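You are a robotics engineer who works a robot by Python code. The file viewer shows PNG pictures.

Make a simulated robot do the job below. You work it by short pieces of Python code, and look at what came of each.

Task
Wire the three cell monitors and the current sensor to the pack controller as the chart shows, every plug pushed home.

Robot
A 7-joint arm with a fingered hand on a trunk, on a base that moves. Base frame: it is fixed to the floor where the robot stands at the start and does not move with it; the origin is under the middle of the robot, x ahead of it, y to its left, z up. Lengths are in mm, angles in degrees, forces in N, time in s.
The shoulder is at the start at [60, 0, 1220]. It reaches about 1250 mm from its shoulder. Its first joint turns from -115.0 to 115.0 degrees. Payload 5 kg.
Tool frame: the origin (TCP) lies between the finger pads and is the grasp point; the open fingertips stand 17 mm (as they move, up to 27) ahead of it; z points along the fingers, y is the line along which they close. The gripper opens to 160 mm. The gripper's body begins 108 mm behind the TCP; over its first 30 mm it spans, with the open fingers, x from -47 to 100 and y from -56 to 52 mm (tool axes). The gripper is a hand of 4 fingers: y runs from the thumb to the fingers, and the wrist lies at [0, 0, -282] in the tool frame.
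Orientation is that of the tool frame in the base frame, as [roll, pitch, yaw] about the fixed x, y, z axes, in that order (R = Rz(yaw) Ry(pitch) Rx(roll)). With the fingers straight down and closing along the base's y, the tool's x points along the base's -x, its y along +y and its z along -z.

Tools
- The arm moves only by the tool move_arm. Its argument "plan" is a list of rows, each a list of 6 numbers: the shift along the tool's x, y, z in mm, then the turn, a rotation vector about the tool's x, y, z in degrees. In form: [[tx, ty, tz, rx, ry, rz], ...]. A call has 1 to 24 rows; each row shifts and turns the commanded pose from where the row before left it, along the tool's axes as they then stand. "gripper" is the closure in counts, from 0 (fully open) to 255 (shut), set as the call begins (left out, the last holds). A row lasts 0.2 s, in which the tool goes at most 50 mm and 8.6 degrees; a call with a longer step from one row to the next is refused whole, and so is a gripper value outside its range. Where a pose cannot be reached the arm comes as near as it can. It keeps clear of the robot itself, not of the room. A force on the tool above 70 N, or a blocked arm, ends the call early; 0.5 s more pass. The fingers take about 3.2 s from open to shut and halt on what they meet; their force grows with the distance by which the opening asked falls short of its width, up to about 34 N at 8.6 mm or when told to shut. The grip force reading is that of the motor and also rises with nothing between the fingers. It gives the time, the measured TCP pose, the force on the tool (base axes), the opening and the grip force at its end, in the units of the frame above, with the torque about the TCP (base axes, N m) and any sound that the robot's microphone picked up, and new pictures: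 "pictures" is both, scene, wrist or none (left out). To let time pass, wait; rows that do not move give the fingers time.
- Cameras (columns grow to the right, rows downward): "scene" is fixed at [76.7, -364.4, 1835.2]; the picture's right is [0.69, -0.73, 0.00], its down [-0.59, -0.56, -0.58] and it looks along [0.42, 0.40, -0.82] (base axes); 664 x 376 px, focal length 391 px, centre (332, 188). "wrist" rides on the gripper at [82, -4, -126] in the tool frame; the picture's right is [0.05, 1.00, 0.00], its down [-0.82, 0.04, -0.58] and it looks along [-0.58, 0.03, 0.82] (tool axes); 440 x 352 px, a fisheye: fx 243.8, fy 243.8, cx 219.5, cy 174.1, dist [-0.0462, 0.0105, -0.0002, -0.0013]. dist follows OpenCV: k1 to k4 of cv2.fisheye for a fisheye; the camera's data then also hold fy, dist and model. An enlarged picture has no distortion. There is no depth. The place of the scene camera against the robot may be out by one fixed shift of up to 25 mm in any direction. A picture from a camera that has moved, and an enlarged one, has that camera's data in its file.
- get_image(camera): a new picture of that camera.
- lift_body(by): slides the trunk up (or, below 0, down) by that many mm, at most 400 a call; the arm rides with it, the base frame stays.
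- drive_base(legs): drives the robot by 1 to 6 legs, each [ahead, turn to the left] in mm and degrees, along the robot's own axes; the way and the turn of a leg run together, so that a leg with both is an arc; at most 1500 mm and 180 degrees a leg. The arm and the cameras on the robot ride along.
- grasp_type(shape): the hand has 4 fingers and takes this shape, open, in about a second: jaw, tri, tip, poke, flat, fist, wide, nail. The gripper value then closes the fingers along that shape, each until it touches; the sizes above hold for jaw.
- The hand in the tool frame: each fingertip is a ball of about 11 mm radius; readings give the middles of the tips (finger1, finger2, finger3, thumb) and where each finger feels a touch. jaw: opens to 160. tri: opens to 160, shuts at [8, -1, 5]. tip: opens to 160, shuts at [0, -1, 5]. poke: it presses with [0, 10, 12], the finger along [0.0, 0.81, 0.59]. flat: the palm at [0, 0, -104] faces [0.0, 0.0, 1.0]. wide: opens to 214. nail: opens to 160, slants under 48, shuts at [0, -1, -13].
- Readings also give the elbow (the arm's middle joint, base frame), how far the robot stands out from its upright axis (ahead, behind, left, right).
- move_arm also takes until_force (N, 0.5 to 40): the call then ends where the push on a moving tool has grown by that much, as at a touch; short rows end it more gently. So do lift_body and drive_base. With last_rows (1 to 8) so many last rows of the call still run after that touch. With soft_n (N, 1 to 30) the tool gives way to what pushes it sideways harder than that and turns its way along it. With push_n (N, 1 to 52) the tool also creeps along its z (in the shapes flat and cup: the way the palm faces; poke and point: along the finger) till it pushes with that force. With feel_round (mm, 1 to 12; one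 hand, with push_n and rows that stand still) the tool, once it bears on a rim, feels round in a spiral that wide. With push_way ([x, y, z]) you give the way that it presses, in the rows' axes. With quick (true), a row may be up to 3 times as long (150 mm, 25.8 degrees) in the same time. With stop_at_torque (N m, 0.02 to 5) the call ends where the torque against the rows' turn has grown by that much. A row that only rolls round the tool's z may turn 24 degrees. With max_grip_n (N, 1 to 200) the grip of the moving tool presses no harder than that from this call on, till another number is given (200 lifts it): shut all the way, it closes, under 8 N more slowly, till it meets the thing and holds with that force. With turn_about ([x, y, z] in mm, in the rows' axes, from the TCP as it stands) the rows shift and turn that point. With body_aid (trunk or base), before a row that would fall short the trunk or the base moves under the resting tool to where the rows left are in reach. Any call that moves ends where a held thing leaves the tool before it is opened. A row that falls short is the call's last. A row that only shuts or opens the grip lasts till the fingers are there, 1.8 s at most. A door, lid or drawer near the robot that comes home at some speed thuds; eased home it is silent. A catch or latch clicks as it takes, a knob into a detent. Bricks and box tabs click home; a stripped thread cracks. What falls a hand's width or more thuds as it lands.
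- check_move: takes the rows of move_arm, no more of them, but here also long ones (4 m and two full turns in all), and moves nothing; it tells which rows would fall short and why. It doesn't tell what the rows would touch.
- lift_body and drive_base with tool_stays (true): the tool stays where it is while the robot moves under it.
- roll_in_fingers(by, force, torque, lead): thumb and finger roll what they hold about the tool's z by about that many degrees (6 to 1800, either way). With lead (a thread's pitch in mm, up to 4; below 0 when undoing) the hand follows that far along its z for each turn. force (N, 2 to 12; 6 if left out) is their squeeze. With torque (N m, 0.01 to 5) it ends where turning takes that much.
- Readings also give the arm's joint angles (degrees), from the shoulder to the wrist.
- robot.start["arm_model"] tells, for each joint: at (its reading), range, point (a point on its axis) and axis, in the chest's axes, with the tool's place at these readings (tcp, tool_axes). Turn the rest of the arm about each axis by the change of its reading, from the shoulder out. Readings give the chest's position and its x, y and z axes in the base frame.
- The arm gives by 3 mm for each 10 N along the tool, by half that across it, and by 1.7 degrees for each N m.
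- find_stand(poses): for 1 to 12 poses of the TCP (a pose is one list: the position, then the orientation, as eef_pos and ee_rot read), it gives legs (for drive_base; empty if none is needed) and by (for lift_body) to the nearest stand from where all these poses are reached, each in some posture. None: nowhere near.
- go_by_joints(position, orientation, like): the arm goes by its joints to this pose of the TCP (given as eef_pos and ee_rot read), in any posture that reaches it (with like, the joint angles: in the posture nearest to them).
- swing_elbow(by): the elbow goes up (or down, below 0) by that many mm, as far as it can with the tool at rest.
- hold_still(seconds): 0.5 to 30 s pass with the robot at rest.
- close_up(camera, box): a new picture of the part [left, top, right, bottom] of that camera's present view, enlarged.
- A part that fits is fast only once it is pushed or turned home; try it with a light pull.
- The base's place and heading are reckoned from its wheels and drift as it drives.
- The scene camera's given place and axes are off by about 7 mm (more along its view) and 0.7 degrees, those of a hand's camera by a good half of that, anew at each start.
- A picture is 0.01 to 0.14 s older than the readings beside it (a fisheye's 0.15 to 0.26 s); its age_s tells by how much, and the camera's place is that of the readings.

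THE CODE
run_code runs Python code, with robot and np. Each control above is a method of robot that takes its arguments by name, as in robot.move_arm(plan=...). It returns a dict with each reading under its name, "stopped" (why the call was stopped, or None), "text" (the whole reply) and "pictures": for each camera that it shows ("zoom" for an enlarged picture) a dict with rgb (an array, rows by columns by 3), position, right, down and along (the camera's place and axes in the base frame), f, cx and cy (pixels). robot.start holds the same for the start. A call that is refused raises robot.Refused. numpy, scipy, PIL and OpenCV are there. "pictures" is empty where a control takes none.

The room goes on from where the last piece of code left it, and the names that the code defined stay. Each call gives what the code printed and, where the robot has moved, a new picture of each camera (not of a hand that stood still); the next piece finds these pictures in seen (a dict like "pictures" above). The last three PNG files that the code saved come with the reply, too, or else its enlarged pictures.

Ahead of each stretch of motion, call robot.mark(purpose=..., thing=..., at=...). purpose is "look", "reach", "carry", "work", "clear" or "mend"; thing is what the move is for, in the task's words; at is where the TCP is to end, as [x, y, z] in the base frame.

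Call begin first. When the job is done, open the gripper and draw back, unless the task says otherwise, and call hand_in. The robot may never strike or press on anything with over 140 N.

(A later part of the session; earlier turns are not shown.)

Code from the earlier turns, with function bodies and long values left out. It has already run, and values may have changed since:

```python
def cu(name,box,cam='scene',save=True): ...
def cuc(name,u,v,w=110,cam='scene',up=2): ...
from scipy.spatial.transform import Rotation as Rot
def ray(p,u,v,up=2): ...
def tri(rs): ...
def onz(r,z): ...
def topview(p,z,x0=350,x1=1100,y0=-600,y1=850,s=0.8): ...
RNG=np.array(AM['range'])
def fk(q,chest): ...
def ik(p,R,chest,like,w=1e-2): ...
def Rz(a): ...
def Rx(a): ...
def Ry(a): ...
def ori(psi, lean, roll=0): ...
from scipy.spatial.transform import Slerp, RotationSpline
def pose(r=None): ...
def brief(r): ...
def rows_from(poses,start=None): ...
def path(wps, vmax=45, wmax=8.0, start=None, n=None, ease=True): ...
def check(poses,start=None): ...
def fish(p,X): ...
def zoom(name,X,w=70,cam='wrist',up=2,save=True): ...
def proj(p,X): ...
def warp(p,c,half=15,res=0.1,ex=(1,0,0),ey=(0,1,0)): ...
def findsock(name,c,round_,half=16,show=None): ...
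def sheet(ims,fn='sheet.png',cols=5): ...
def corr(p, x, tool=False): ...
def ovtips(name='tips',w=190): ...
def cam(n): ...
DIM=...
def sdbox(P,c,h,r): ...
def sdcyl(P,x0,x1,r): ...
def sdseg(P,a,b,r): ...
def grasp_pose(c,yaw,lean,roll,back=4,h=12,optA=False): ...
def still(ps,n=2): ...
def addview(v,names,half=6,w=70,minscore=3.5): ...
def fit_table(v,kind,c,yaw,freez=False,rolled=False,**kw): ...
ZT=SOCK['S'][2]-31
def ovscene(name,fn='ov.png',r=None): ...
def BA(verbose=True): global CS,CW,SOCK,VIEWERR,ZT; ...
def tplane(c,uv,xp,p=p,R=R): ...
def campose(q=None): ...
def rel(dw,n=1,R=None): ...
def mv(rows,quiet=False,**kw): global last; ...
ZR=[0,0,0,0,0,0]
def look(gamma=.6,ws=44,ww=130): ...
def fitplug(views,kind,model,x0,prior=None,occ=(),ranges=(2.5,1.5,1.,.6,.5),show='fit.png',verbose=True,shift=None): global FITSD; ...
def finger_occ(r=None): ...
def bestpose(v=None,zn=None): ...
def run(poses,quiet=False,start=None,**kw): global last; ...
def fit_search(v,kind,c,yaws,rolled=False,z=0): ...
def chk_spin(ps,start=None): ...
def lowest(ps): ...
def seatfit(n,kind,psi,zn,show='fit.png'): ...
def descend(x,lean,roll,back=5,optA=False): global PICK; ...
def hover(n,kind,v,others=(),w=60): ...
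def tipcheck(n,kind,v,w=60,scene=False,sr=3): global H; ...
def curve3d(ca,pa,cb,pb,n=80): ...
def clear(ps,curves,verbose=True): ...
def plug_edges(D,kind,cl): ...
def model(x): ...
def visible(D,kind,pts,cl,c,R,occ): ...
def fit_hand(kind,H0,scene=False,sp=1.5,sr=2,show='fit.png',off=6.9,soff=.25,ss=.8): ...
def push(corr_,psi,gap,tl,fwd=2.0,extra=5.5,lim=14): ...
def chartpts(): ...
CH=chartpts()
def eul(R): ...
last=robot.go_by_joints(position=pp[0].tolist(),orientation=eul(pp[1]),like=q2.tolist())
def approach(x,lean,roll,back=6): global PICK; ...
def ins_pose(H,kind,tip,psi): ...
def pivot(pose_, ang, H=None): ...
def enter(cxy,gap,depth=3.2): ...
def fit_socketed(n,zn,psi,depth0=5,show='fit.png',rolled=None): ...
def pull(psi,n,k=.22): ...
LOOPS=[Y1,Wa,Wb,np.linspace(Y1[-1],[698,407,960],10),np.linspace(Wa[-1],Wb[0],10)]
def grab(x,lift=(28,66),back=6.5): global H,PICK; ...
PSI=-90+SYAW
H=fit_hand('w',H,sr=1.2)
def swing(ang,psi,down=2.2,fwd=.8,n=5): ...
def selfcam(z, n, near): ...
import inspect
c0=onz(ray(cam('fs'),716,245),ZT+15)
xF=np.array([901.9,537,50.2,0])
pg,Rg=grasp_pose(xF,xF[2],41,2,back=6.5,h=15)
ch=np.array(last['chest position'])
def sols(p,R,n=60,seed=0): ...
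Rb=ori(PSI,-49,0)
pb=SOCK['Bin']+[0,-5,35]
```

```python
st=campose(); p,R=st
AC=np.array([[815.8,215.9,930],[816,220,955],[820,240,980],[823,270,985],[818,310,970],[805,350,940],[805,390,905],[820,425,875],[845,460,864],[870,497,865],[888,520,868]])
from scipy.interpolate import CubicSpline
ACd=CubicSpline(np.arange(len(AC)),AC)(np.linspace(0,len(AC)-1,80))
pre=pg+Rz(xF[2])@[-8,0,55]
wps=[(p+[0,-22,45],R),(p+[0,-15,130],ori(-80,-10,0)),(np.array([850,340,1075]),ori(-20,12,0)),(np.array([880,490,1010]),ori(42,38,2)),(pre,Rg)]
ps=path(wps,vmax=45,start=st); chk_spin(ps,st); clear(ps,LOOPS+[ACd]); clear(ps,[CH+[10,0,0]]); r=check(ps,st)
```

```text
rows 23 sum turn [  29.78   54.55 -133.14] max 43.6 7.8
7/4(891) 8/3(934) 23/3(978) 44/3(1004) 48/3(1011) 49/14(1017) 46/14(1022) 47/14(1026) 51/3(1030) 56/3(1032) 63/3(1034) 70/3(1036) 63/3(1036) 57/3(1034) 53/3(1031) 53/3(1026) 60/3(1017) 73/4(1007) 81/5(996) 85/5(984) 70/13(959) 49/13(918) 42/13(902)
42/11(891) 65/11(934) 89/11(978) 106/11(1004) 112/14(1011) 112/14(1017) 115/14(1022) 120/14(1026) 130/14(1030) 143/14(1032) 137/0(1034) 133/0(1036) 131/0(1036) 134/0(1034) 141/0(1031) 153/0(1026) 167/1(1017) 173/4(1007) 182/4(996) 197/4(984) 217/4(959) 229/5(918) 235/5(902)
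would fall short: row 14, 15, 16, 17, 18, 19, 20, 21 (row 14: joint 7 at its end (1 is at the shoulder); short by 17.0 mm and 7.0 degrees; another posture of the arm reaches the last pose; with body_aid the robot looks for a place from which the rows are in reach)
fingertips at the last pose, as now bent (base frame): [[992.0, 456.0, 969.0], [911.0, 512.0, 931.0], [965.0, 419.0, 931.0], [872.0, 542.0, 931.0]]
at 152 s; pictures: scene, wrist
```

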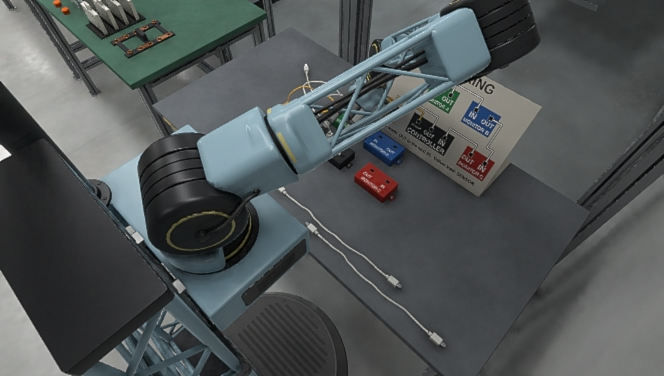

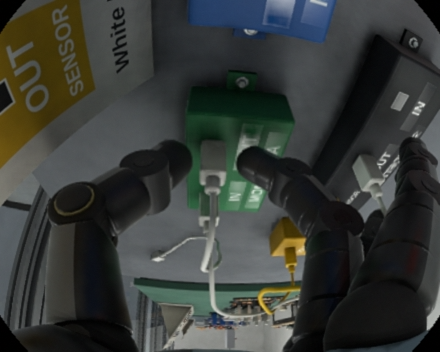

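```python
import itertools,io,contextlib
def chk(ps,st):
    with contextlib.redirect_stdout(io.StringIO()): r=check(ps,st)
    return r['text'].split('\n')[0]
for (l1,r1),(y2,l2,r2) in itertools.product([(-15,0),(0,0),(-15,-15),(-15,15)],[(-20,0,0),(-20,10,20),(-20,10,-20),(-20,30,0),(-20,30,20),(-20,30,-20)]):
    wps=[(p+[0,-30,45],R),(p+[0,-25,130],ori(-80,l1,r1)),(np.array([850,340,1080]),ori(y2,l2,r2)),(np.array([880,490,1010]),ori(42,38,2)),(pre,Rg)]
    ps=path(wps,vmax=45,start=st); print((l1,r1),(y2,l2,r2),len(ps),chk(ps,st)[:170])
```

```text
(-15, 0) (-20, 0, 0) 23 would fall short: row 11, 12, 13, 14, 15, 16, 17, 18, 19, 20, 21 (row 11: joint 7 at its end (1 is at the shoulder); short by 5.0 mm and 2.0 degrees; another posture of t
(-15, 0) (-20, 10, 20) 25 would fall short: row 13, 14, 15, 16, 17, 18, 19, 20, 21, 22, 23, 24 (row 13: joint 7 at its end (1 is at the shoulder); short by 31.0 mm and 12.0 degrees; another postur
(-15, 0) (-20, 10, -20) 23 every row is in reach
(-15, 0) (-20, 30, 0) 24 every row is in reach
(-15, 0) (-20, 30, 20) 25 would fall short: row 16, 17, 18, 19, 20 (row 16: joint 7 at its end (1 is at the shoulder); short by 7.0 mm and 3.0 degrees; another posture of the arm reaches the last 
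(-15, 0) (-20, 30, -20) 23 every row is in reach
(0, 0) (-20, 0, 0) 24 would fall short: row 12, 13, 14, 15, 16, 17, 18, 19, 20, 21, 22 (row 12: joint 7 at its end (1 is at the shoulder); short by 11.0 mm and 4.0 degrees; another posture of 
(0, 0) (-20, 10, 20) 24 would fall short: row 12, 13, 14, 15, 16, 17, 18, 19, 20, 21, 22, 23 (row 12: joint 7 at its end (1 is at the shoulder); short by 8.0 mm and 3.0 degrees; another posture 
(0, 0) (-20, 10, -20) 23 every row is in reach
(0, 0) (-20, 30, 0) 23 every row is in reach
(0, 0) (-20, 30, 20) 24 would fall short: row 16, 17, 18, 19 (row 16: joint 7 at its end (1 is at the shoulder); short by 5.0 mm and 2.0 degrees; another posture of the arm reaches the last pose
(0, 0) (-20, 30, -20) 23 every row is in reach
(-15, -15) (-20, 0, 0) 24 would fall short: row 12, 13, 14, 15, 16, 17, 18, 19, 20, 21, 22 (row 12: joint 7 at its end (1 is at the shoulder); short by 13.0 mm and 5.0 degrees; another posture of 
(-15, -15) (-20, 10, 20) 25 would fall short: row 13, 14, 15, 16, 17, 18, 19, 20, 21, 22, 23, 24 (row 13: joint 7 at its end (1 is at the shoulder); short by 24.0 mm and 9.0 degrees; another posture
(-15, -15) (-20, 10, -20) 22 every row is in reach
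(-15, -15) (-20, 30, 0) 23 every row is in reach
(-15, -15) (-20, 30, 20) 25 would fall short: row 16, 17, 18, 19, 20 (row 16: joint 7 at its end (1 is at the shoulder); short by 5.0 mm and 2.0 degrees; another posture of the arm reaches the last 
(-15, -15) (-20, 30, -20) 23 every row is in reach
(-15, 15) (-20, 0, 0) 24 would fall short: row 12, 13, 14, 15, 16, 17, 18, 19, 20, 21, 22, 23 (row 12: joint 7 at its end (1 is at the shoulder); short by 10.0 mm and 4.0 degrees; another posture
(-15, 15) (-20, 10, 20) 25 would fall short: row 13, 14, 15, 16, 17, 18, 19, 20, 21, 22, 23, 24 (row 13: joint 7 at its end (1 is at the shoulder); short by 30.0 mm and 12.0 degrees; another postur
(-15, 15) (-20, 10, -20) 24 every row is in reach
(-15, 15) (-20, 30, 0) 25 every row is in reach
(-15, 15) (-20, 30, 20) 26 would fall short: row 17, 18, 19 (row 17: joint 7 at its end (1 is at the shoulder); short by 7.0 mm and 3.0 degrees; another posture of the arm reaches the last pose; wi
(-15, 15) (-20, 30, -20) 25 every row is in reach
at 152 s; pictures: scene, wrist
```

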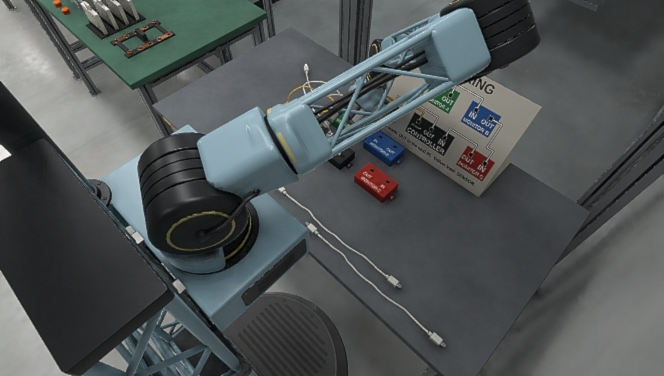

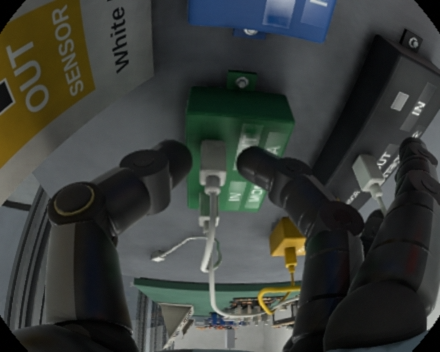

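```python
THING='free plug of the white lead from A OUT'; DEST=(SOCK['Bin']+[0,0,25]).tolist(); KIND='w'; ROLLED=False
wps=[(p+[0,-32,45],R),(p+[0,-25,130],ori(-80,0,-3)),(np.array([850,340,1085]),ori(-20,28,-10)),(np.array([880,490,1010]),ori(42,39,0)),(pre,Rg)]
ps=path(wps,vmax=45,start=st); chk_spin(ps,st); clear(ps,LOOPS+[ACd]); t=chk(ps+[(pg,Rg)],st); print(t)
assert 'every row' in t
robot.mark(purpose='reach',thing=THING,at=pg.tolist())
run(still(ps,2),start=st,gripper=207)
zoom('pk0',[xF[0],xF[1],ZT+8],100,save=False); xF=fit_table(['pk0'],KIND,xF,xF[2],rolled=ROLLED)
```

```text
rows 23 sum turn [  53.49   41.85 -130.26] max 43.4 7.7
11/4(888) 18/3(926) 21/3(969) 38/3(1001) 44/3(1012) 46/3(1021) 45/3(1029) 41/3(1035) 39/3(1036) 42/3(1037) 49/3(1038) 59/3(1038) 54/3(1037) 51/3(1035) 50/3(1030) 51/3(1024) 59/3(1016) 68/4(1006) 76/5(994) 81/5(981) 68/13(956) 49/13(917) 42/13(902)
every row is in reach
{'stopped': None, 'time': 157.8, 'eef_pos': [890.5, 524.9, 934.0], 'ee_rot': [177.5, -40.5, 52.0], 'ft_force': [-0.1, -0.5, -0.4], 'moment': [-0.02, 0.02, 0.0], 'width': 30.1, 'gripper_force': 0.0, 'fingertips': [[30.1, 125.0, -15.2], [-0.2, 25.3, 5.2], [-30.4, 123.4, -13.2], [-0.4, -26.6, 3.8]], 'joint angles': [-11.3, 68.1, 31.8, 92.0, -148.8, 15.9, -159.5], 'elbow': [647.7, 115.9, 1502.1]}
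mean force: [0.56, 0.41, 0.11] | joints allow a turn about the tool's z of: [190.0, -30.0]
err [-0.3  0.6 -1.1] [-0.29  0.21  0.26]
 n 90 med err mm 0.09;['pk0'] [903.26 536.12  50.07  -0.01] z 868.3955497400407
at 158 s; pictures: scene, wrist, fit.png
```

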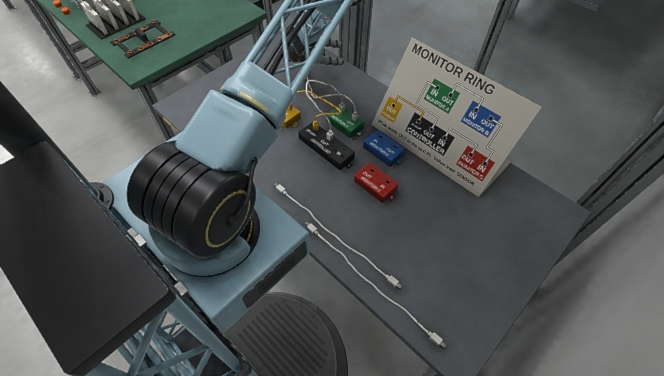

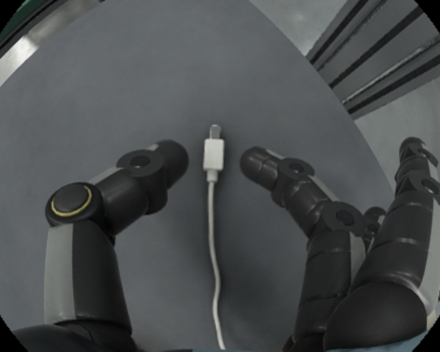

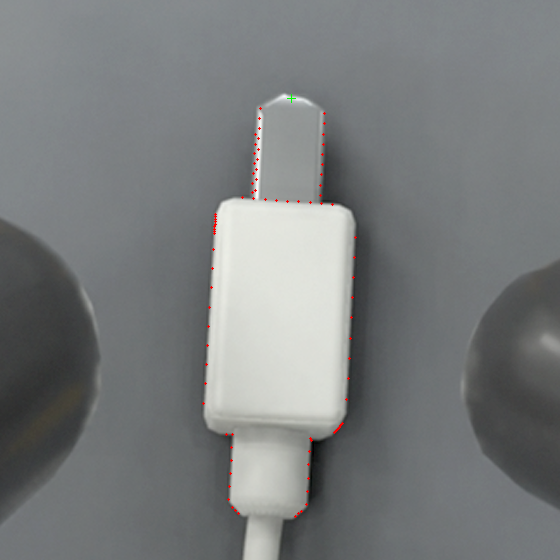

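```python
xF=descend(xF,41,2,6.5)
z=zoom('loops',[790,300,ZT+70],110,'scene')
```

```text
{'stopped': "stopped in row 13: the force on the tool changed by as much as was asked; the commanded pose now lies on the row's line, as far along as the tool got", 'time': 161.1, 'eef_pos': [896.0, 528.0, 878.9], 'ee_rot': [177.5, -41.1, 51.9], 'ft_force': [0.3, 0.4, 1.8], 'moment': [0.01, 0.02, -0.05], 'width': 29.5, 'gripper_force': 0.0, 'fingertips': [[30.1, 125.0, -15.2], [-0.2, 25.3, 5.2], [-30.4, 123.4, -13.2], [-0.4, -26.6, 3.8]], 'joint angles': [-11.0, 74.5, 32.8, 87.8, -152.9, 17.5, -159.0], 'elbow': [660.7, 115.9, 1449.5]}
touch: [-, -, -, [-8.8, -29.9, 18.8]] | joints allow a turn about the tool's z of: [150.0, -30.0] | stopped in row 13: the force on the tool changed by as much as was asked; the commanded pose now lies on the row's line, as far along as the tool got
err [-0.4 -2.2  7.4] [0.09 0.04 0.1 ]
pinch height 16.37572383416284
 n 90 med err mm 0.05;['pk'] [902.46 535.78  50.37  -0.01] z 868.3968134761095
pinch rel plug [-7.68 -1.43  8.63]
at 161 s; pictures: scene, wrist, fit.png, loops.png
```

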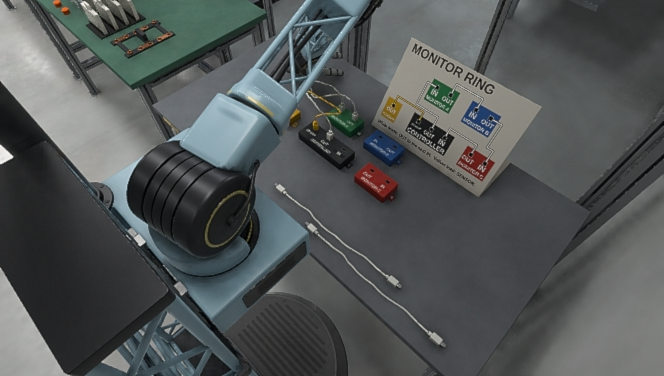

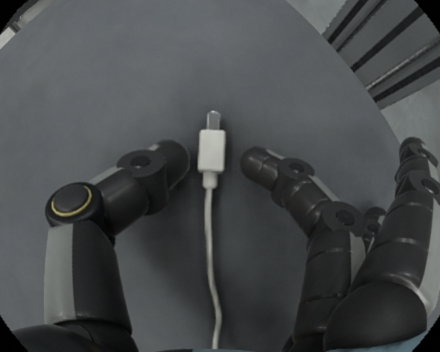

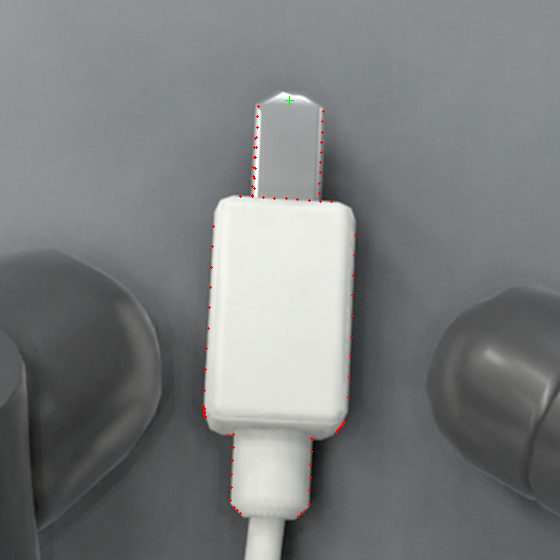

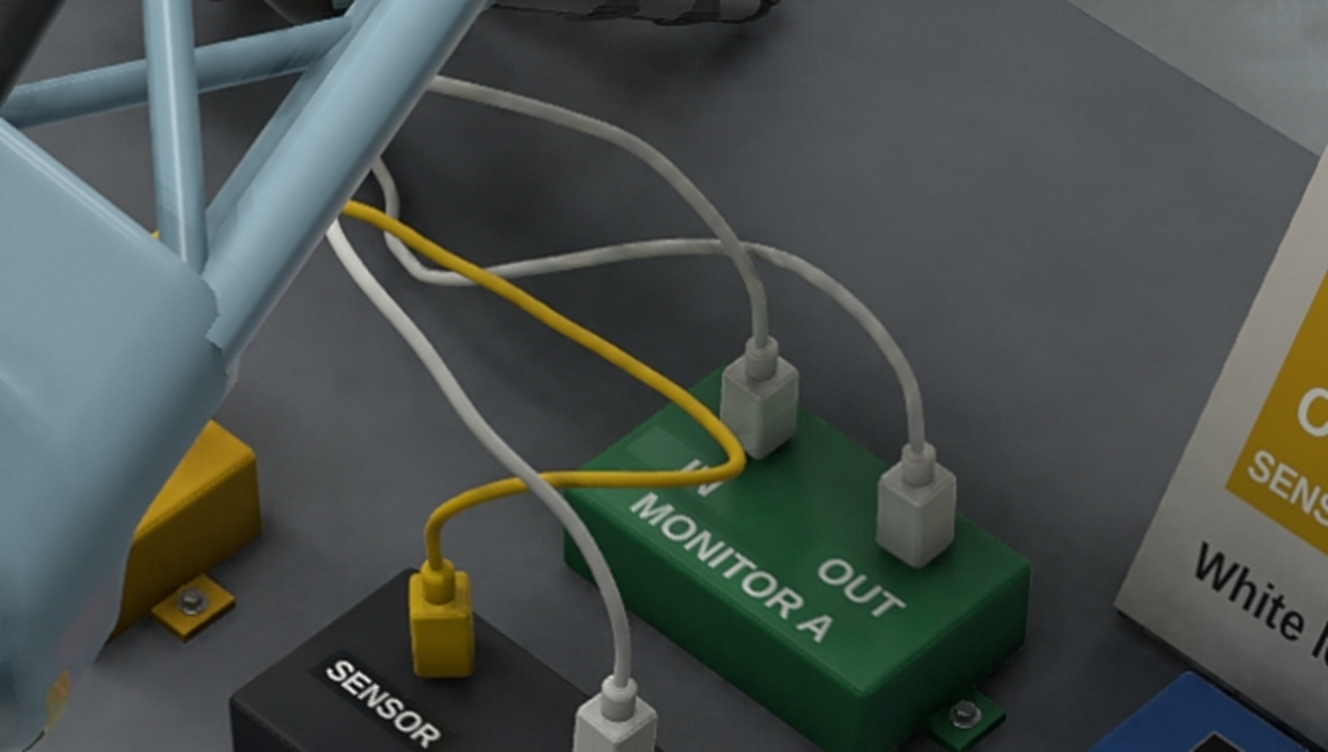

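```python
grab(xF,lift=(20,70))
```

```text
{'stopped': None, 'time': 162.2, 'eef_pos': [895.1, 529.8, 880.4], 'ee_rot': [177.4, -41.0, 51.9], 'ft_force': [0.2, 0.4, -0.5], 'moment': [0.0, -0.02, -0.04], 'width': 12.7, 'gripper_force': 3.6, 'fingertips': [[30.3, 121.8, -13.0], [0.3, 17.2, 6.2], [-29.5, 119.0, -10.2], [-1.0, -17.2, 4.2]], 'joint angles': [-11.2, 74.5, 32.8, 87.9, -152.8, 17.6, -159.0], 'elbow': [658.8, 115.6, 1447.3]}
mean force: [-0.48, 0.22, 1.09] | touch: [-, [-0.2, 7.7, 5.6], -, [-0.8, -8.5, 6.3]] | joints allow a turn about the tool's z of: [150.0, -30.0]
{'stopped': None, 'time': 163.8, 'eef_pos': [880.5, 516.0, 957.7], 'ee_rot': [177.4, -41.0, 51.9], 'ft_force': [0.5, 0.1, 0.3], 'moment': [0.0, 0.01, -0.02], 'width': 13.4, 'gripper_force': 6.6, 'fingertips': [[30.2, 94.7, 3.8], [0.3, 17.2, 6.2], [-30.9, 96.1, 4.3], [-1.0, -17.2, 4.2]], 'joint angles': [-10.2, 65.3, 32.3, 95.5, -150.3, 16.7, -157.2], 'elbow': [641.6, 105.7, 1524.2]}
touch: [-, [0.1, 8.4, 6.1], -, [0.0, -8.3, 4.5]] | joints allow a turn about the tool's z of: [190.0, -30.0]
 n 64 med err mm 0.06;
 dx [ 0.78  0.36 -1.74 -0.6   0.31 -1.43  0.    0.   -1.17]
 pinch in plug frame [-7.39  0.34  7.09] axis in tool [ 0.76 -0.02  0.65] angle from z 49.3 y in tool [-0.01 -1.   -0.02]
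at 164 s; pictures: scene, wrist, fit.png
```

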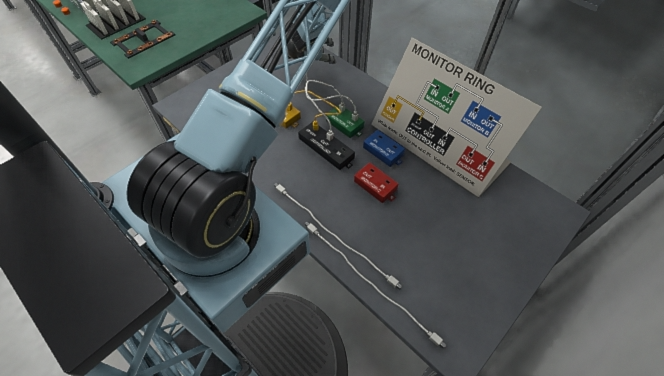

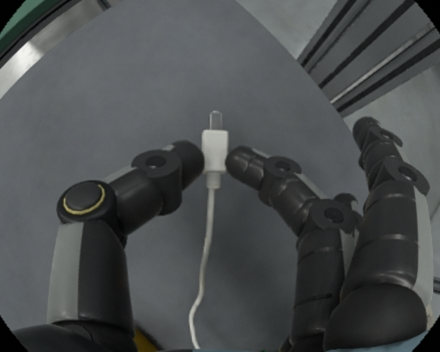

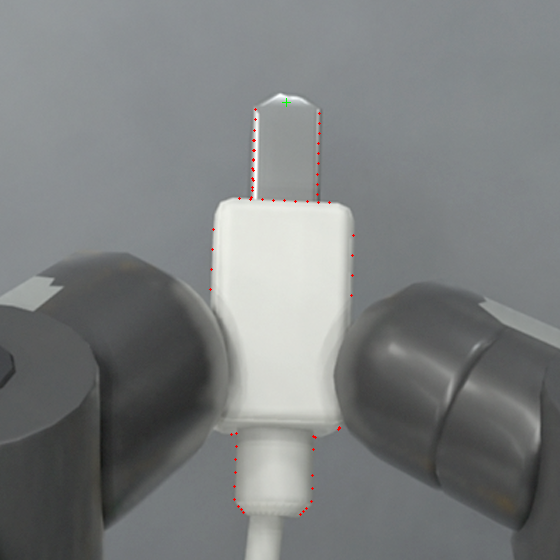

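```python
st=campose(); p,R=st
ph,Rh=ins_pose(H,'w',SOCK['Bin']+[0,-30,24],PSI); print(ph,eul(Rh))
res=[]
for (l2,r2),(y3,l3,r3) in itertools.product([(28,-10),(20,-20),(30,0)],[(-70,0,-5),(-75,-10,0),(-65,5,-15)]):
    wps=[(np.array([885,450,1035]),ori(25,35,-3)),(np.array([875,340,1085]),ori(-20,l2,r2)),(np.array([850,200,1085]),ori(y3,l3,r3)),(ph+[6,0,70],ori(-90,-38,0)),(ph,Rh)]
    ps=path(wps,vmax=42,start=st); print((l2,r2),(y3,l3,r3),len(ps),chk(ps,st)[:170]); res.append(ps)
ps=res[0]; chk_spin(ps,st); clear(ps,LOOPS); clear(ps,[CH+[10,0,0]])
```

```text
[814.75  65.37 955.65] [178.63385166737916, 49.26022214410465, -91.3659850564529]
(28, -10) (-70, 0, -5) 24 every row is in reach
(28, -10) (-75, -10, 0) 24 every row is in reach
(28, -10) (-65, 5, -15) 24 every row is in reach
(20, -20) (-70, 0, -5) 24 every row is in reach
(20, -20) (-75, -10, 0) 24 every row is in reach
(20, -20) (-65, 5, -15) 24 every row is in reach
(30, 0) (-70, 0, -5) 25 every row is in reach
(30, 0) (-75, -10, 0) 25 every row is in reach
(30, 0) (-65, 5, -15) 25 every row is in reach
rows 24 sum turn [-44.31 -74.93 133.37] max 41.4 7.9
53/13(940) 71/13(965) 78/5(985) 76/4(999) 70/3(1010) 62/3(1020) 59/3(1028) 61/3(1035) 64/3(1038) 69/3(1038) 63/3(1039) 56/3(1041) 54/3(1044) 54/3(1044) 58/3(1043) 65/3(1041) 74/3(1038) 87/3(1030) 104/3(1019) 120/3(1004) 128/3(988) 125/3(964) 123/3(924) 125/3(908)
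216/5(940) 195/4(965) 178/4(985) 165/4(999) 155/1(1010) 141/0(1020) 128/0(1028) 120/0(1035) 117/0(1038) 117/0(1038) 121/0(1039) 119/14(1041) 107/14(1044) 98/14(1044) 94/14(1043) 95/14(1041) 98/14(1038) 100/11(1030) 97/11(1019) 91/11(1004) 84/11(988) 72/11(964) 50/11(924) 42/11(908)
at 164 s; pictures: scene, wrist
```

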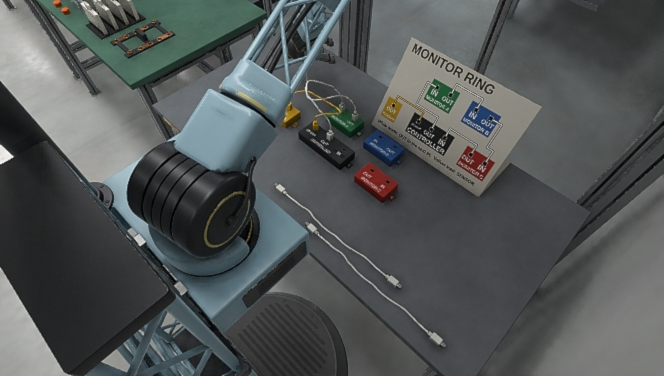

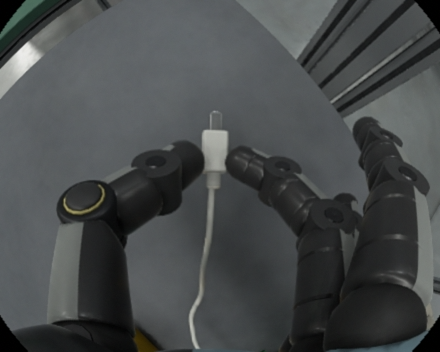

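```python
robot.mark(purpose='carry',thing=THING,at=ph.tolist())
run(still(ps,2),start=st)
H=fit_hand('w',H,sr=4)
st=hover('Bin','w','v25',others=['Bout'])
z=zoom('loops',[790,170,ZT+100],150,'scene')
```

```text
{'stopped': None, 'time': 170.6, 'eef_pos': [817.6, 66.6, 956.8], 'ee_rot': [178.6, 49.6, -91.4], 'ft_force': [-0.5, 0.4, -0.7], 'moment': [-0.05, 0.04, -0.01], 'width': 14.4, 'gripper_force': 6.3, 'fingertips': [[30.5, 94.7, 5.4], [0.5, 16.2, 6.6], [-30.2, 94.2, 4.7], [-1.0, -17.2, 4.2]], 'joint angles': [57.4, 89.8, 64.4, 99.5, -37.4, 42.2, -172.9], 'elbow': [484.7, -399.1, 1338.6]}
mean force: [0.25, -0.34, -0.1] | touch: [-, [-0.3, 8.2, 5.2], -, [-0.1, -8.2, 3.4]] | joints allow a turn about the tool's z of: [360.0, -10.0]
err [ 1.2 -0.8  0.4] [0.34 0.11 0.18]
 n 67 med err mm 0.08;
 dx [ 0.14 -0.05 -0.05  1.83  2.23  1.36  0.    0.   -1.07]
 pinch in plug frame [-7.47  0.29  6.97] axis in tool [ 0.78 -0.02  0.62] angle from z 51.5 y in tool [ 0.02 -1.   -0.05]
tmp [814.09 107.06 894.2 ] th -0.0 size 10.00 13.80 score 5.1
tmp [813.52  46.6  894.2 ] th -0.0 size 9.90 13.80 score 4.8
tip rel [  1.67 -32.12  23.84] axis [ 0.   -0.03 -1.  ] plug y [ 1.   -0.05  0.  ] viewerr [-0.17 -0.25 -0.06  0.03 -0.03 -0.  ]
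at 171 s; pictures: scene, wrist, fit.png, socks.png, loops.png
```

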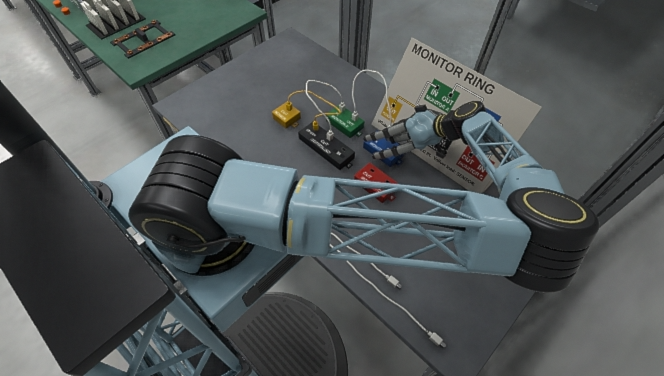

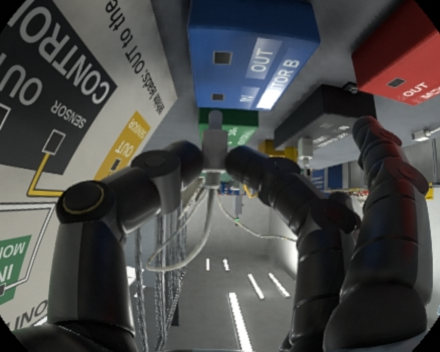

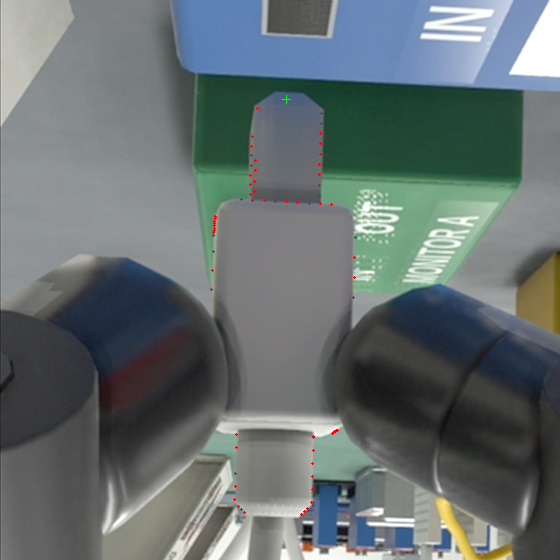

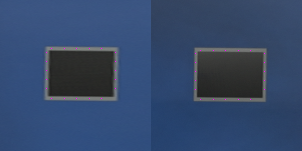

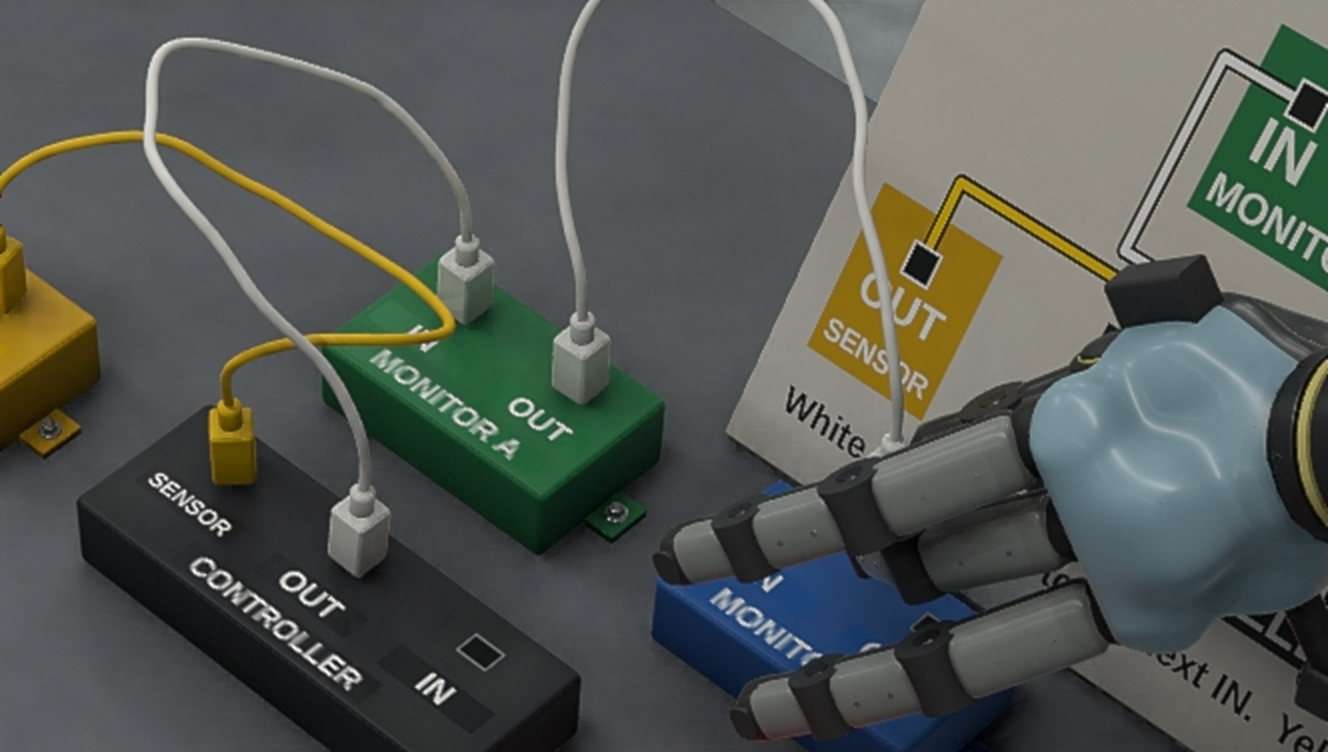

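```python
pi_,Ri=ins_pose(H,'w',SOCK['Bin']+[0,0,3.5],PSI)
# keep only half of the fitted tilt/roll change
Ri=Slerp([0,1],Rot.from_matrix([st[1],Ri]))(.6).as_matrix(); D=DIM['w']; pi_=SOCK['Bin']+[0,0,3.5]-Ri@(H[0]+H[1]@[D['L']/2+D['tl'],0,0])
ps=path([(pi_+[0,-3,9],Ri),(pi_,Ri)],vmax=14,start=st)
sw=[pivot((pi_-[0,0,7],Ri),a) for a in(8,16,24,33)]
t=chk(ps+sw,st); print(t); assert 'every row' in t
run(still(ps,2),start=st)
tip=tipcheck('Bin','w','v26',sr=.8)
```

```text
every row is in reach
{'stopped': None, 'time': 171.9, 'eef_pos': [813.5, 96.7, 935.3], 'ee_rot': [178.3, 50.2, -90.8], 'ft_force': [-0.9, -0.2, -0.4], 'moment': [-0.02, -0.04, 0.02], 'width': 14.4, 'gripper_force': 6.3, 'fingertips': [[30.5, 94.7, 5.4], [0.5, 16.2, 6.6], [-30.2, 94.2, 4.7], [-1.0, -17.2, 4.2]], 'joint angles': [57.5, 97.5, 69.3, 98.9, -48.7, 45.1, -165.4], 'elbow': [483.4, -395.1, 1269.2]}
mean force: [0.17, -0.06, -0.23] | touch: [-, [-0.7, 7.4, 5.1], -, [0.1, -7.8, 4.6]] | joints allow a turn about the tool's z of: [360.0, -10.0]
err [-0.5  0.1 -0.3] [-0.48  0.07 -0.54]
 n 67 med err mm 0.07;
 dx [ 0.06  0.06  0.04  0.3   0.11  0.19  0.    0.   -0.97]
 pinch in plug frame [-7.54  0.35  6.96] axis in tool [ 0.78 -0.02  0.62] angle from z 51.7 y in tool [ 0.02 -1.   -0.05]
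 tip rel socket [-0.45 -0.31  3.04] by eef [-1.08  0.39  3.35] axis [-0.   -0.02 -1.  ] plug y [ 1.   -0.04  0.  ]
tmp [815.35 106.95 894.25] th -0.0 size 9.80 13.61 score 3.3
 tip rel seen socket [-1.36 -1.39  3.04]
at 172 s; pictures: scene, wrist, fit.png, tip.png
```

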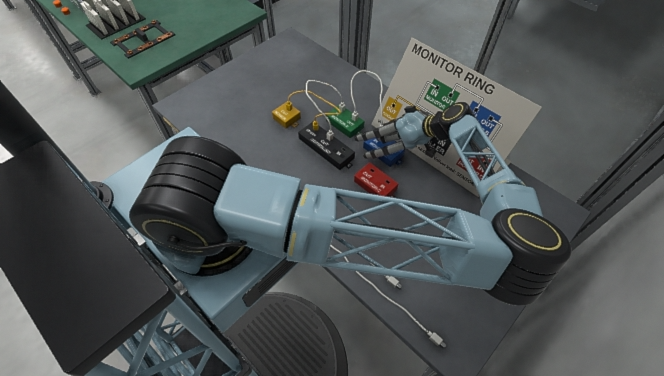

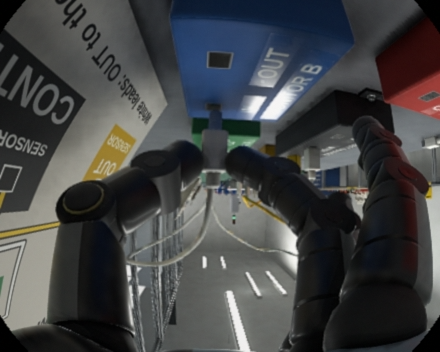

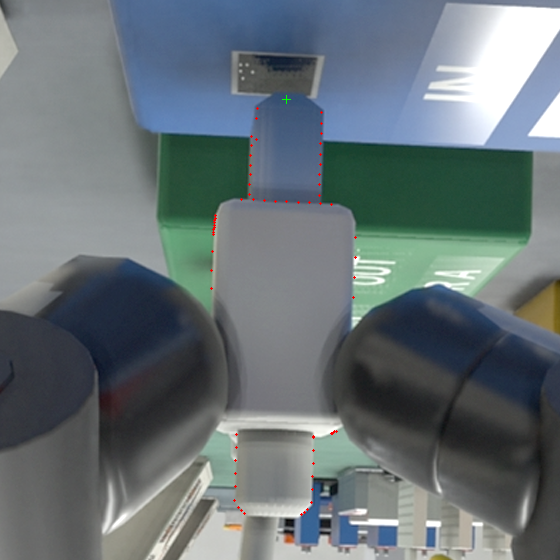

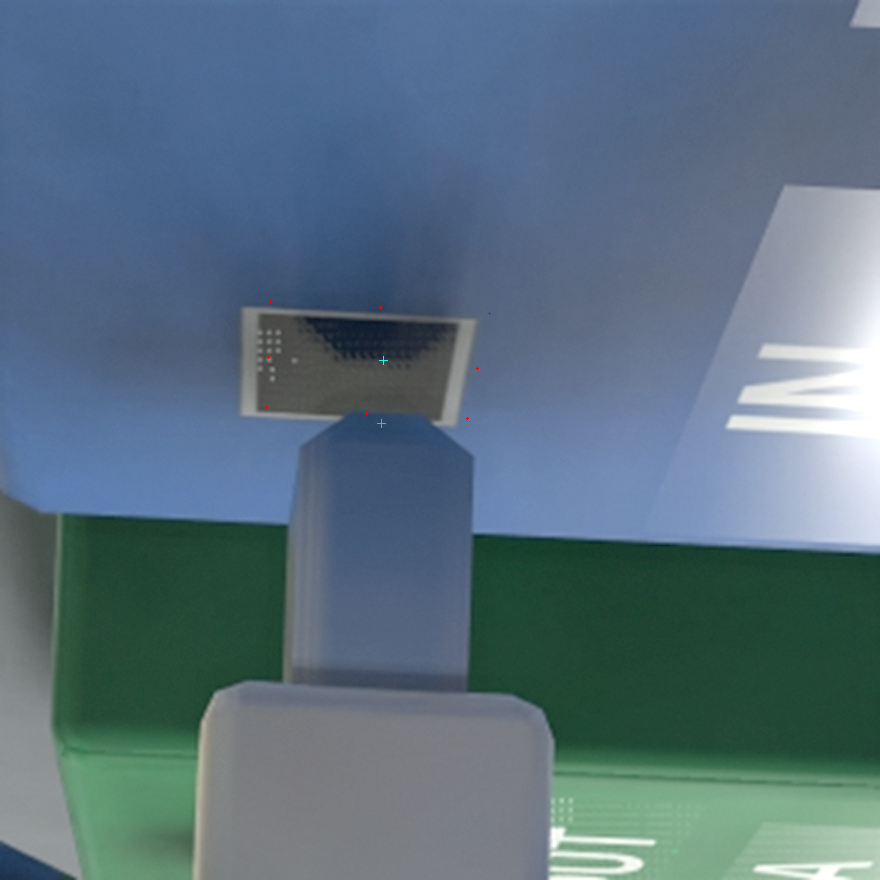

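```python
robot.mark(purpose='work',thing='white plug into B IN',at=(pose()[0]+[0,0,-18]).tolist())
enter([1.3,-.5],3.2,depth=3.2)
z=zoom('ent',SOCK['Bin']+[0,0,6],70)
```

```text
{'stopped': None, 'time': 173.3, 'eef_pos': [816.3, 94.7, 928.3], 'ee_rot': [178.3, 50.2, -90.8], 'ft_force': [-0.7, -0.3, 1.8], 'moment': [-0.04, 0.01, -0.03], 'width': 14.5, 'gripper_force': 6.4, 'fingertips': [[30.5, 94.7, 5.4], [0.5, 16.2, 6.6], [-30.2, 94.2, 4.7], [-1.0, -17.2, 4.2]], 'joint angles': [57.3, 97.9, 69.1, 98.3, -48.7, 45.2, -165.9], 'elbow': [481.5, -393.0, 1267.5]}
touch: [-, [-0.2, 7.9, 4.9], -, [0.4, -8.6, 3.8]] | joints allow a turn about the tool's z of: [360.0, -10.0]
moved [ 1.41  0.11 -5.63]
at 173 s; pictures: scene, wrist, ent.png
```

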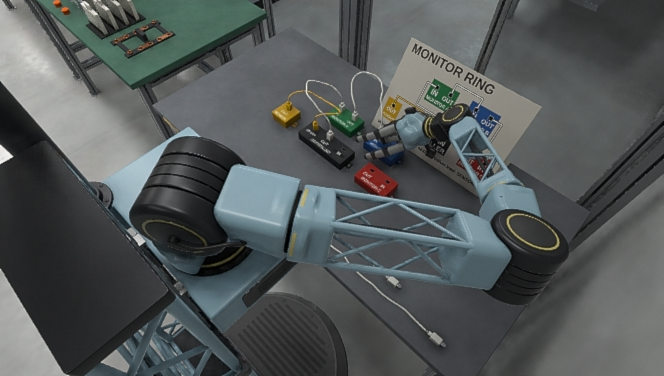

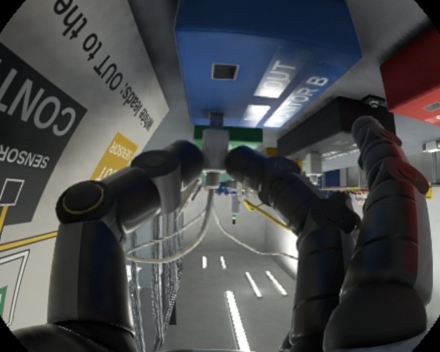

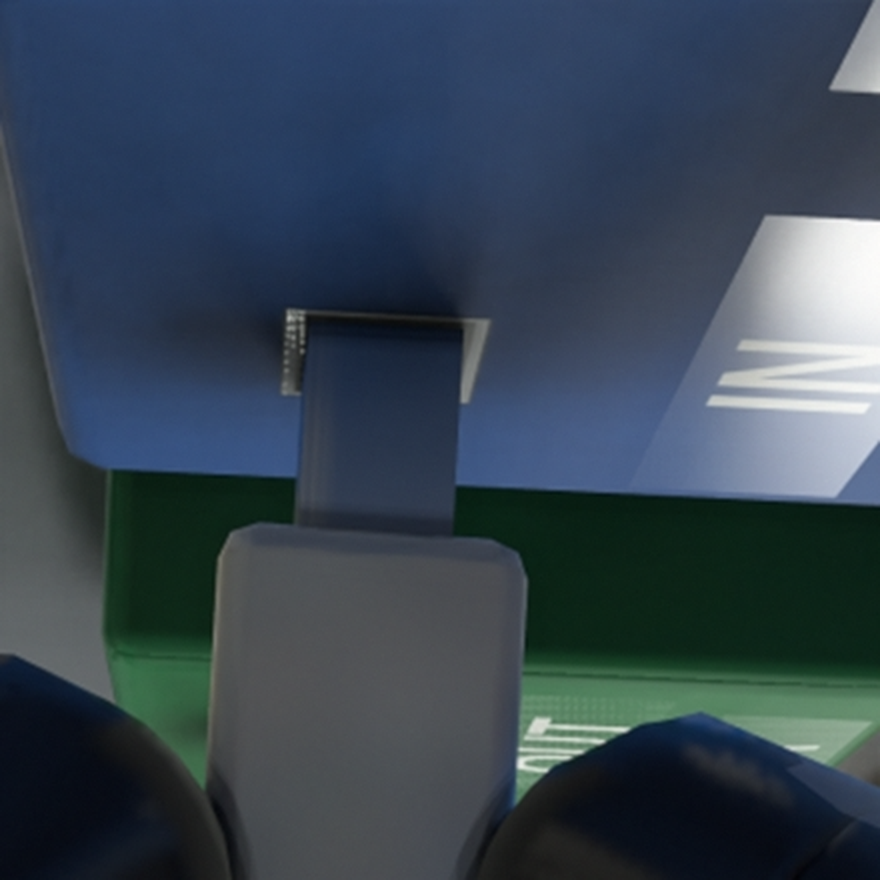

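```python
swing(33,PSI)
z=zoom('ent',SOCK['Bin']+[0,0,10],90)
```

```text
{'stopped': None, 'time': 175.0, 'eef_pos': [816.2, 99.9, 928.1], 'ee_rot': [178.9, 17.3, -89.4], 'ft_force': [0.5, 0.5, 1.2], 'moment': [0.01, -0.01, 0.02], 'width': 13.8, 'gripper_force': 6.4, 'fingertips': [[30.5, 94.7, 5.4], [-0.7, 15.9, 5.2], [-30.2, 94.2, 4.7], [-1.0, -17.2, 4.2]], 'joint angles': [38.2, 73.8, 54.6, 104.3, -63.9, 39.7, -134.8], 'elbow': [587.2, -274.6, 1469.2]}
touch: [-, [-0.5, 7.8, 6.4], -, [-0.5, -7.5, 4.1]] | joints allow a turn about the tool's z of: [360.0, -40.0]
err [-0.5  0.1 -0.4] [-0.15 -0.05  0.19]
at 175 s; pictures: scene, wrist, ent.png
```

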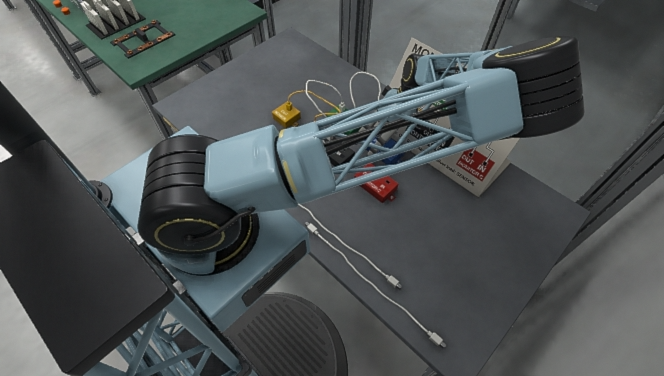

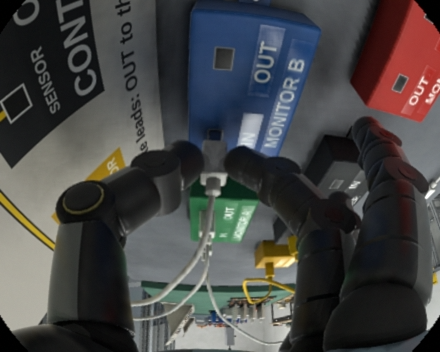

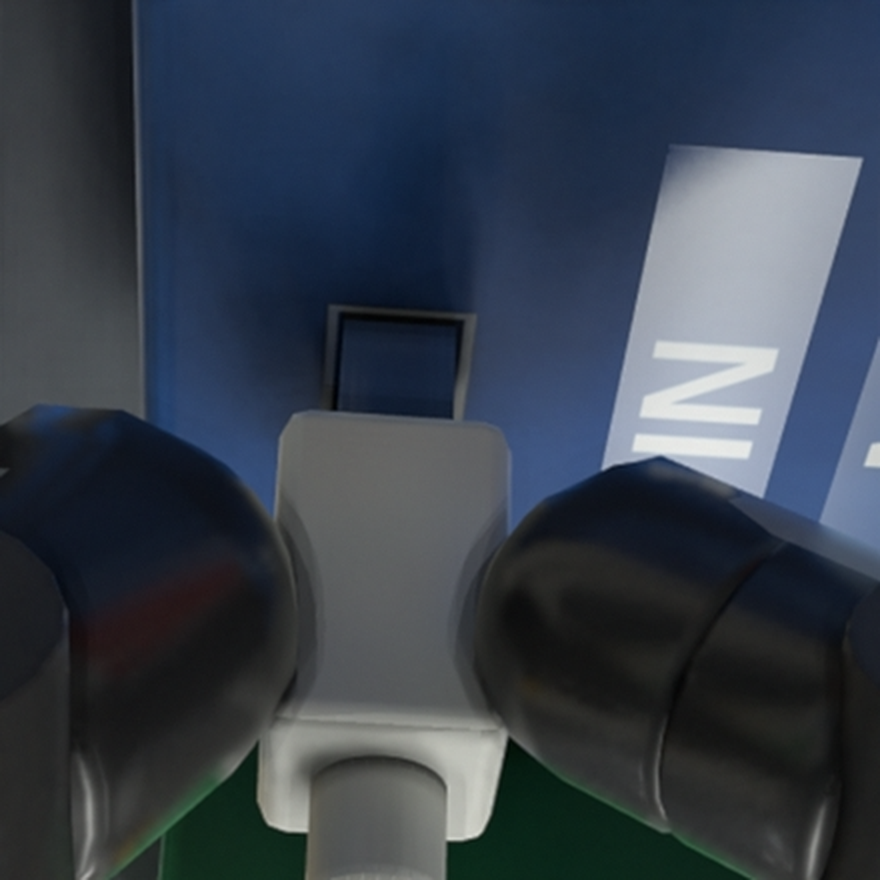

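```python
def home():
    R=campose()[1]; p0=campose()[0]
    mv(rel([0,0,-15],8,R)+[ZR],until_force=16,gripper=255,max_grip_n=20); print('moved',campose()[0]-p0); print([l for l in last['text'].split('\n') if 'heard' in l])
home()
```

```text
{'stopped': None, 'time': 177.3, 'eef_pos': [815.1, 97.7, 917.6], 'ee_rot': [179.1, 17.3, -89.2], 'ft_force': [-1.4, -3.7, 12.1], 'moment': [0.06, 0.04, 0.02], 'width': 14.1, 'gripper_force': 19.9, 'fingertips': [[30.5, 94.7, 5.4], [-0.7, 15.9, 5.2], [-30.2, 94.2, 4.7], [-0.1, -15.5, 2.6]], 'joint angles': [37.9, 74.6, 53.8, 103.7, -64.4, 39.0, -135.1], 'elbow': [590.2, -275.5, 1463.3]}
touch: [-, [-1.3, 9.4, 4.8], -, [-1.2, -7.6, 3.8]] | joints allow a turn about the tool's z of: [360.0, -40.0] | heard: snap
moved [  0.26  -2.31 -11.02]
['heard: snap']
at 177 s; pictures: scene, wrist
```

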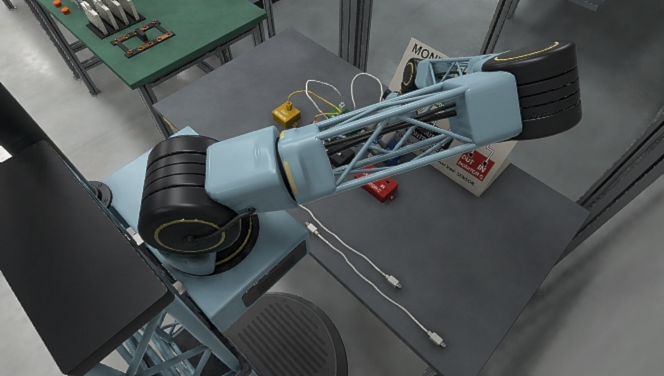

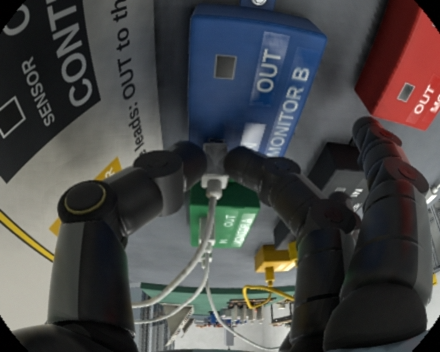

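```python
pull(PSI,'Bin',.08)
```

```text
{'stopped': None, 'time': 178.5, 'eef_pos': [815.7, 97.3, 919.1], 'ee_rot': [178.9, 17.2, -89.3], 'ft_force': [1.3, -2.2, -3.8], 'moment': [0.0, -0.01, -0.03], 'width': 13.4, 'gripper_force': 19.9, 'fingertips': [[29.9, 94.1, 5.1], [0.3, 15.0, 5.2], [-30.2, 94.2, 4.7], [0.4, -16.3, 3.3]], 'joint angles': [38.4, 74.5, 54.5, 104.1, -64.9, 39.7, -134.5], 'elbow': [583.7, -276.6, 1462.3]}
mean force: [1.06, -1.65, -1.73] | touch: [-, [-0.9, 8.0, 6.1], -, [-0.6, -7.9, 3.9]] | joints allow a turn about the tool's z of: [360.0, -40.0]
moved [-0.41  0.07  1.22]
at 179 s; pictures: scene, wrist, seat2.png
```

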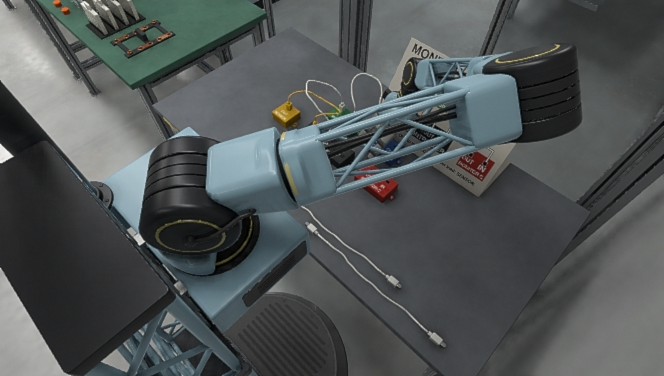

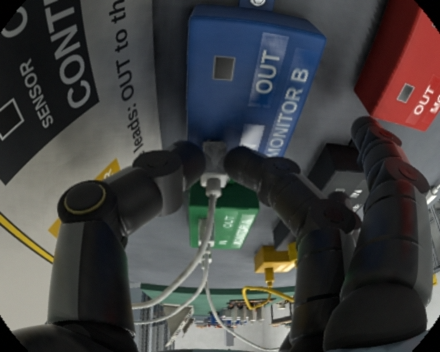

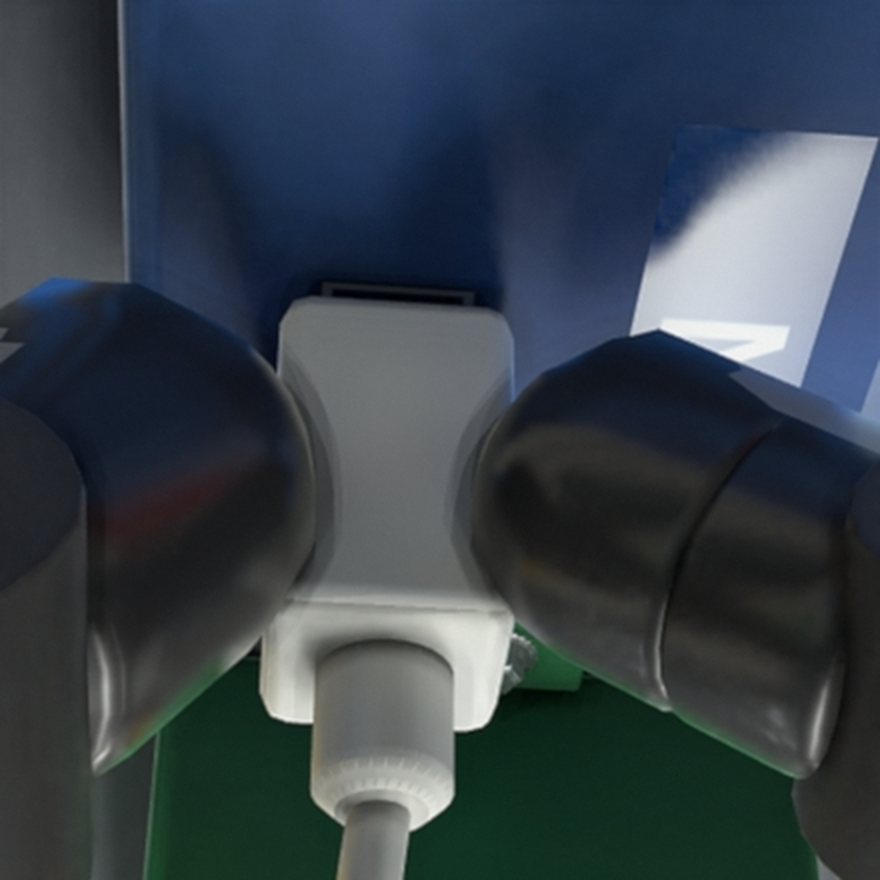

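```python
z=zoom('seat3',SOCK['Bin']+[0,-6,2],36)
z=zoom('seat4',SOCK['Bin']+[0,0,10],40,'scene')
```

```text
at 179 s; pictures: seat3.png, seat4.png
```

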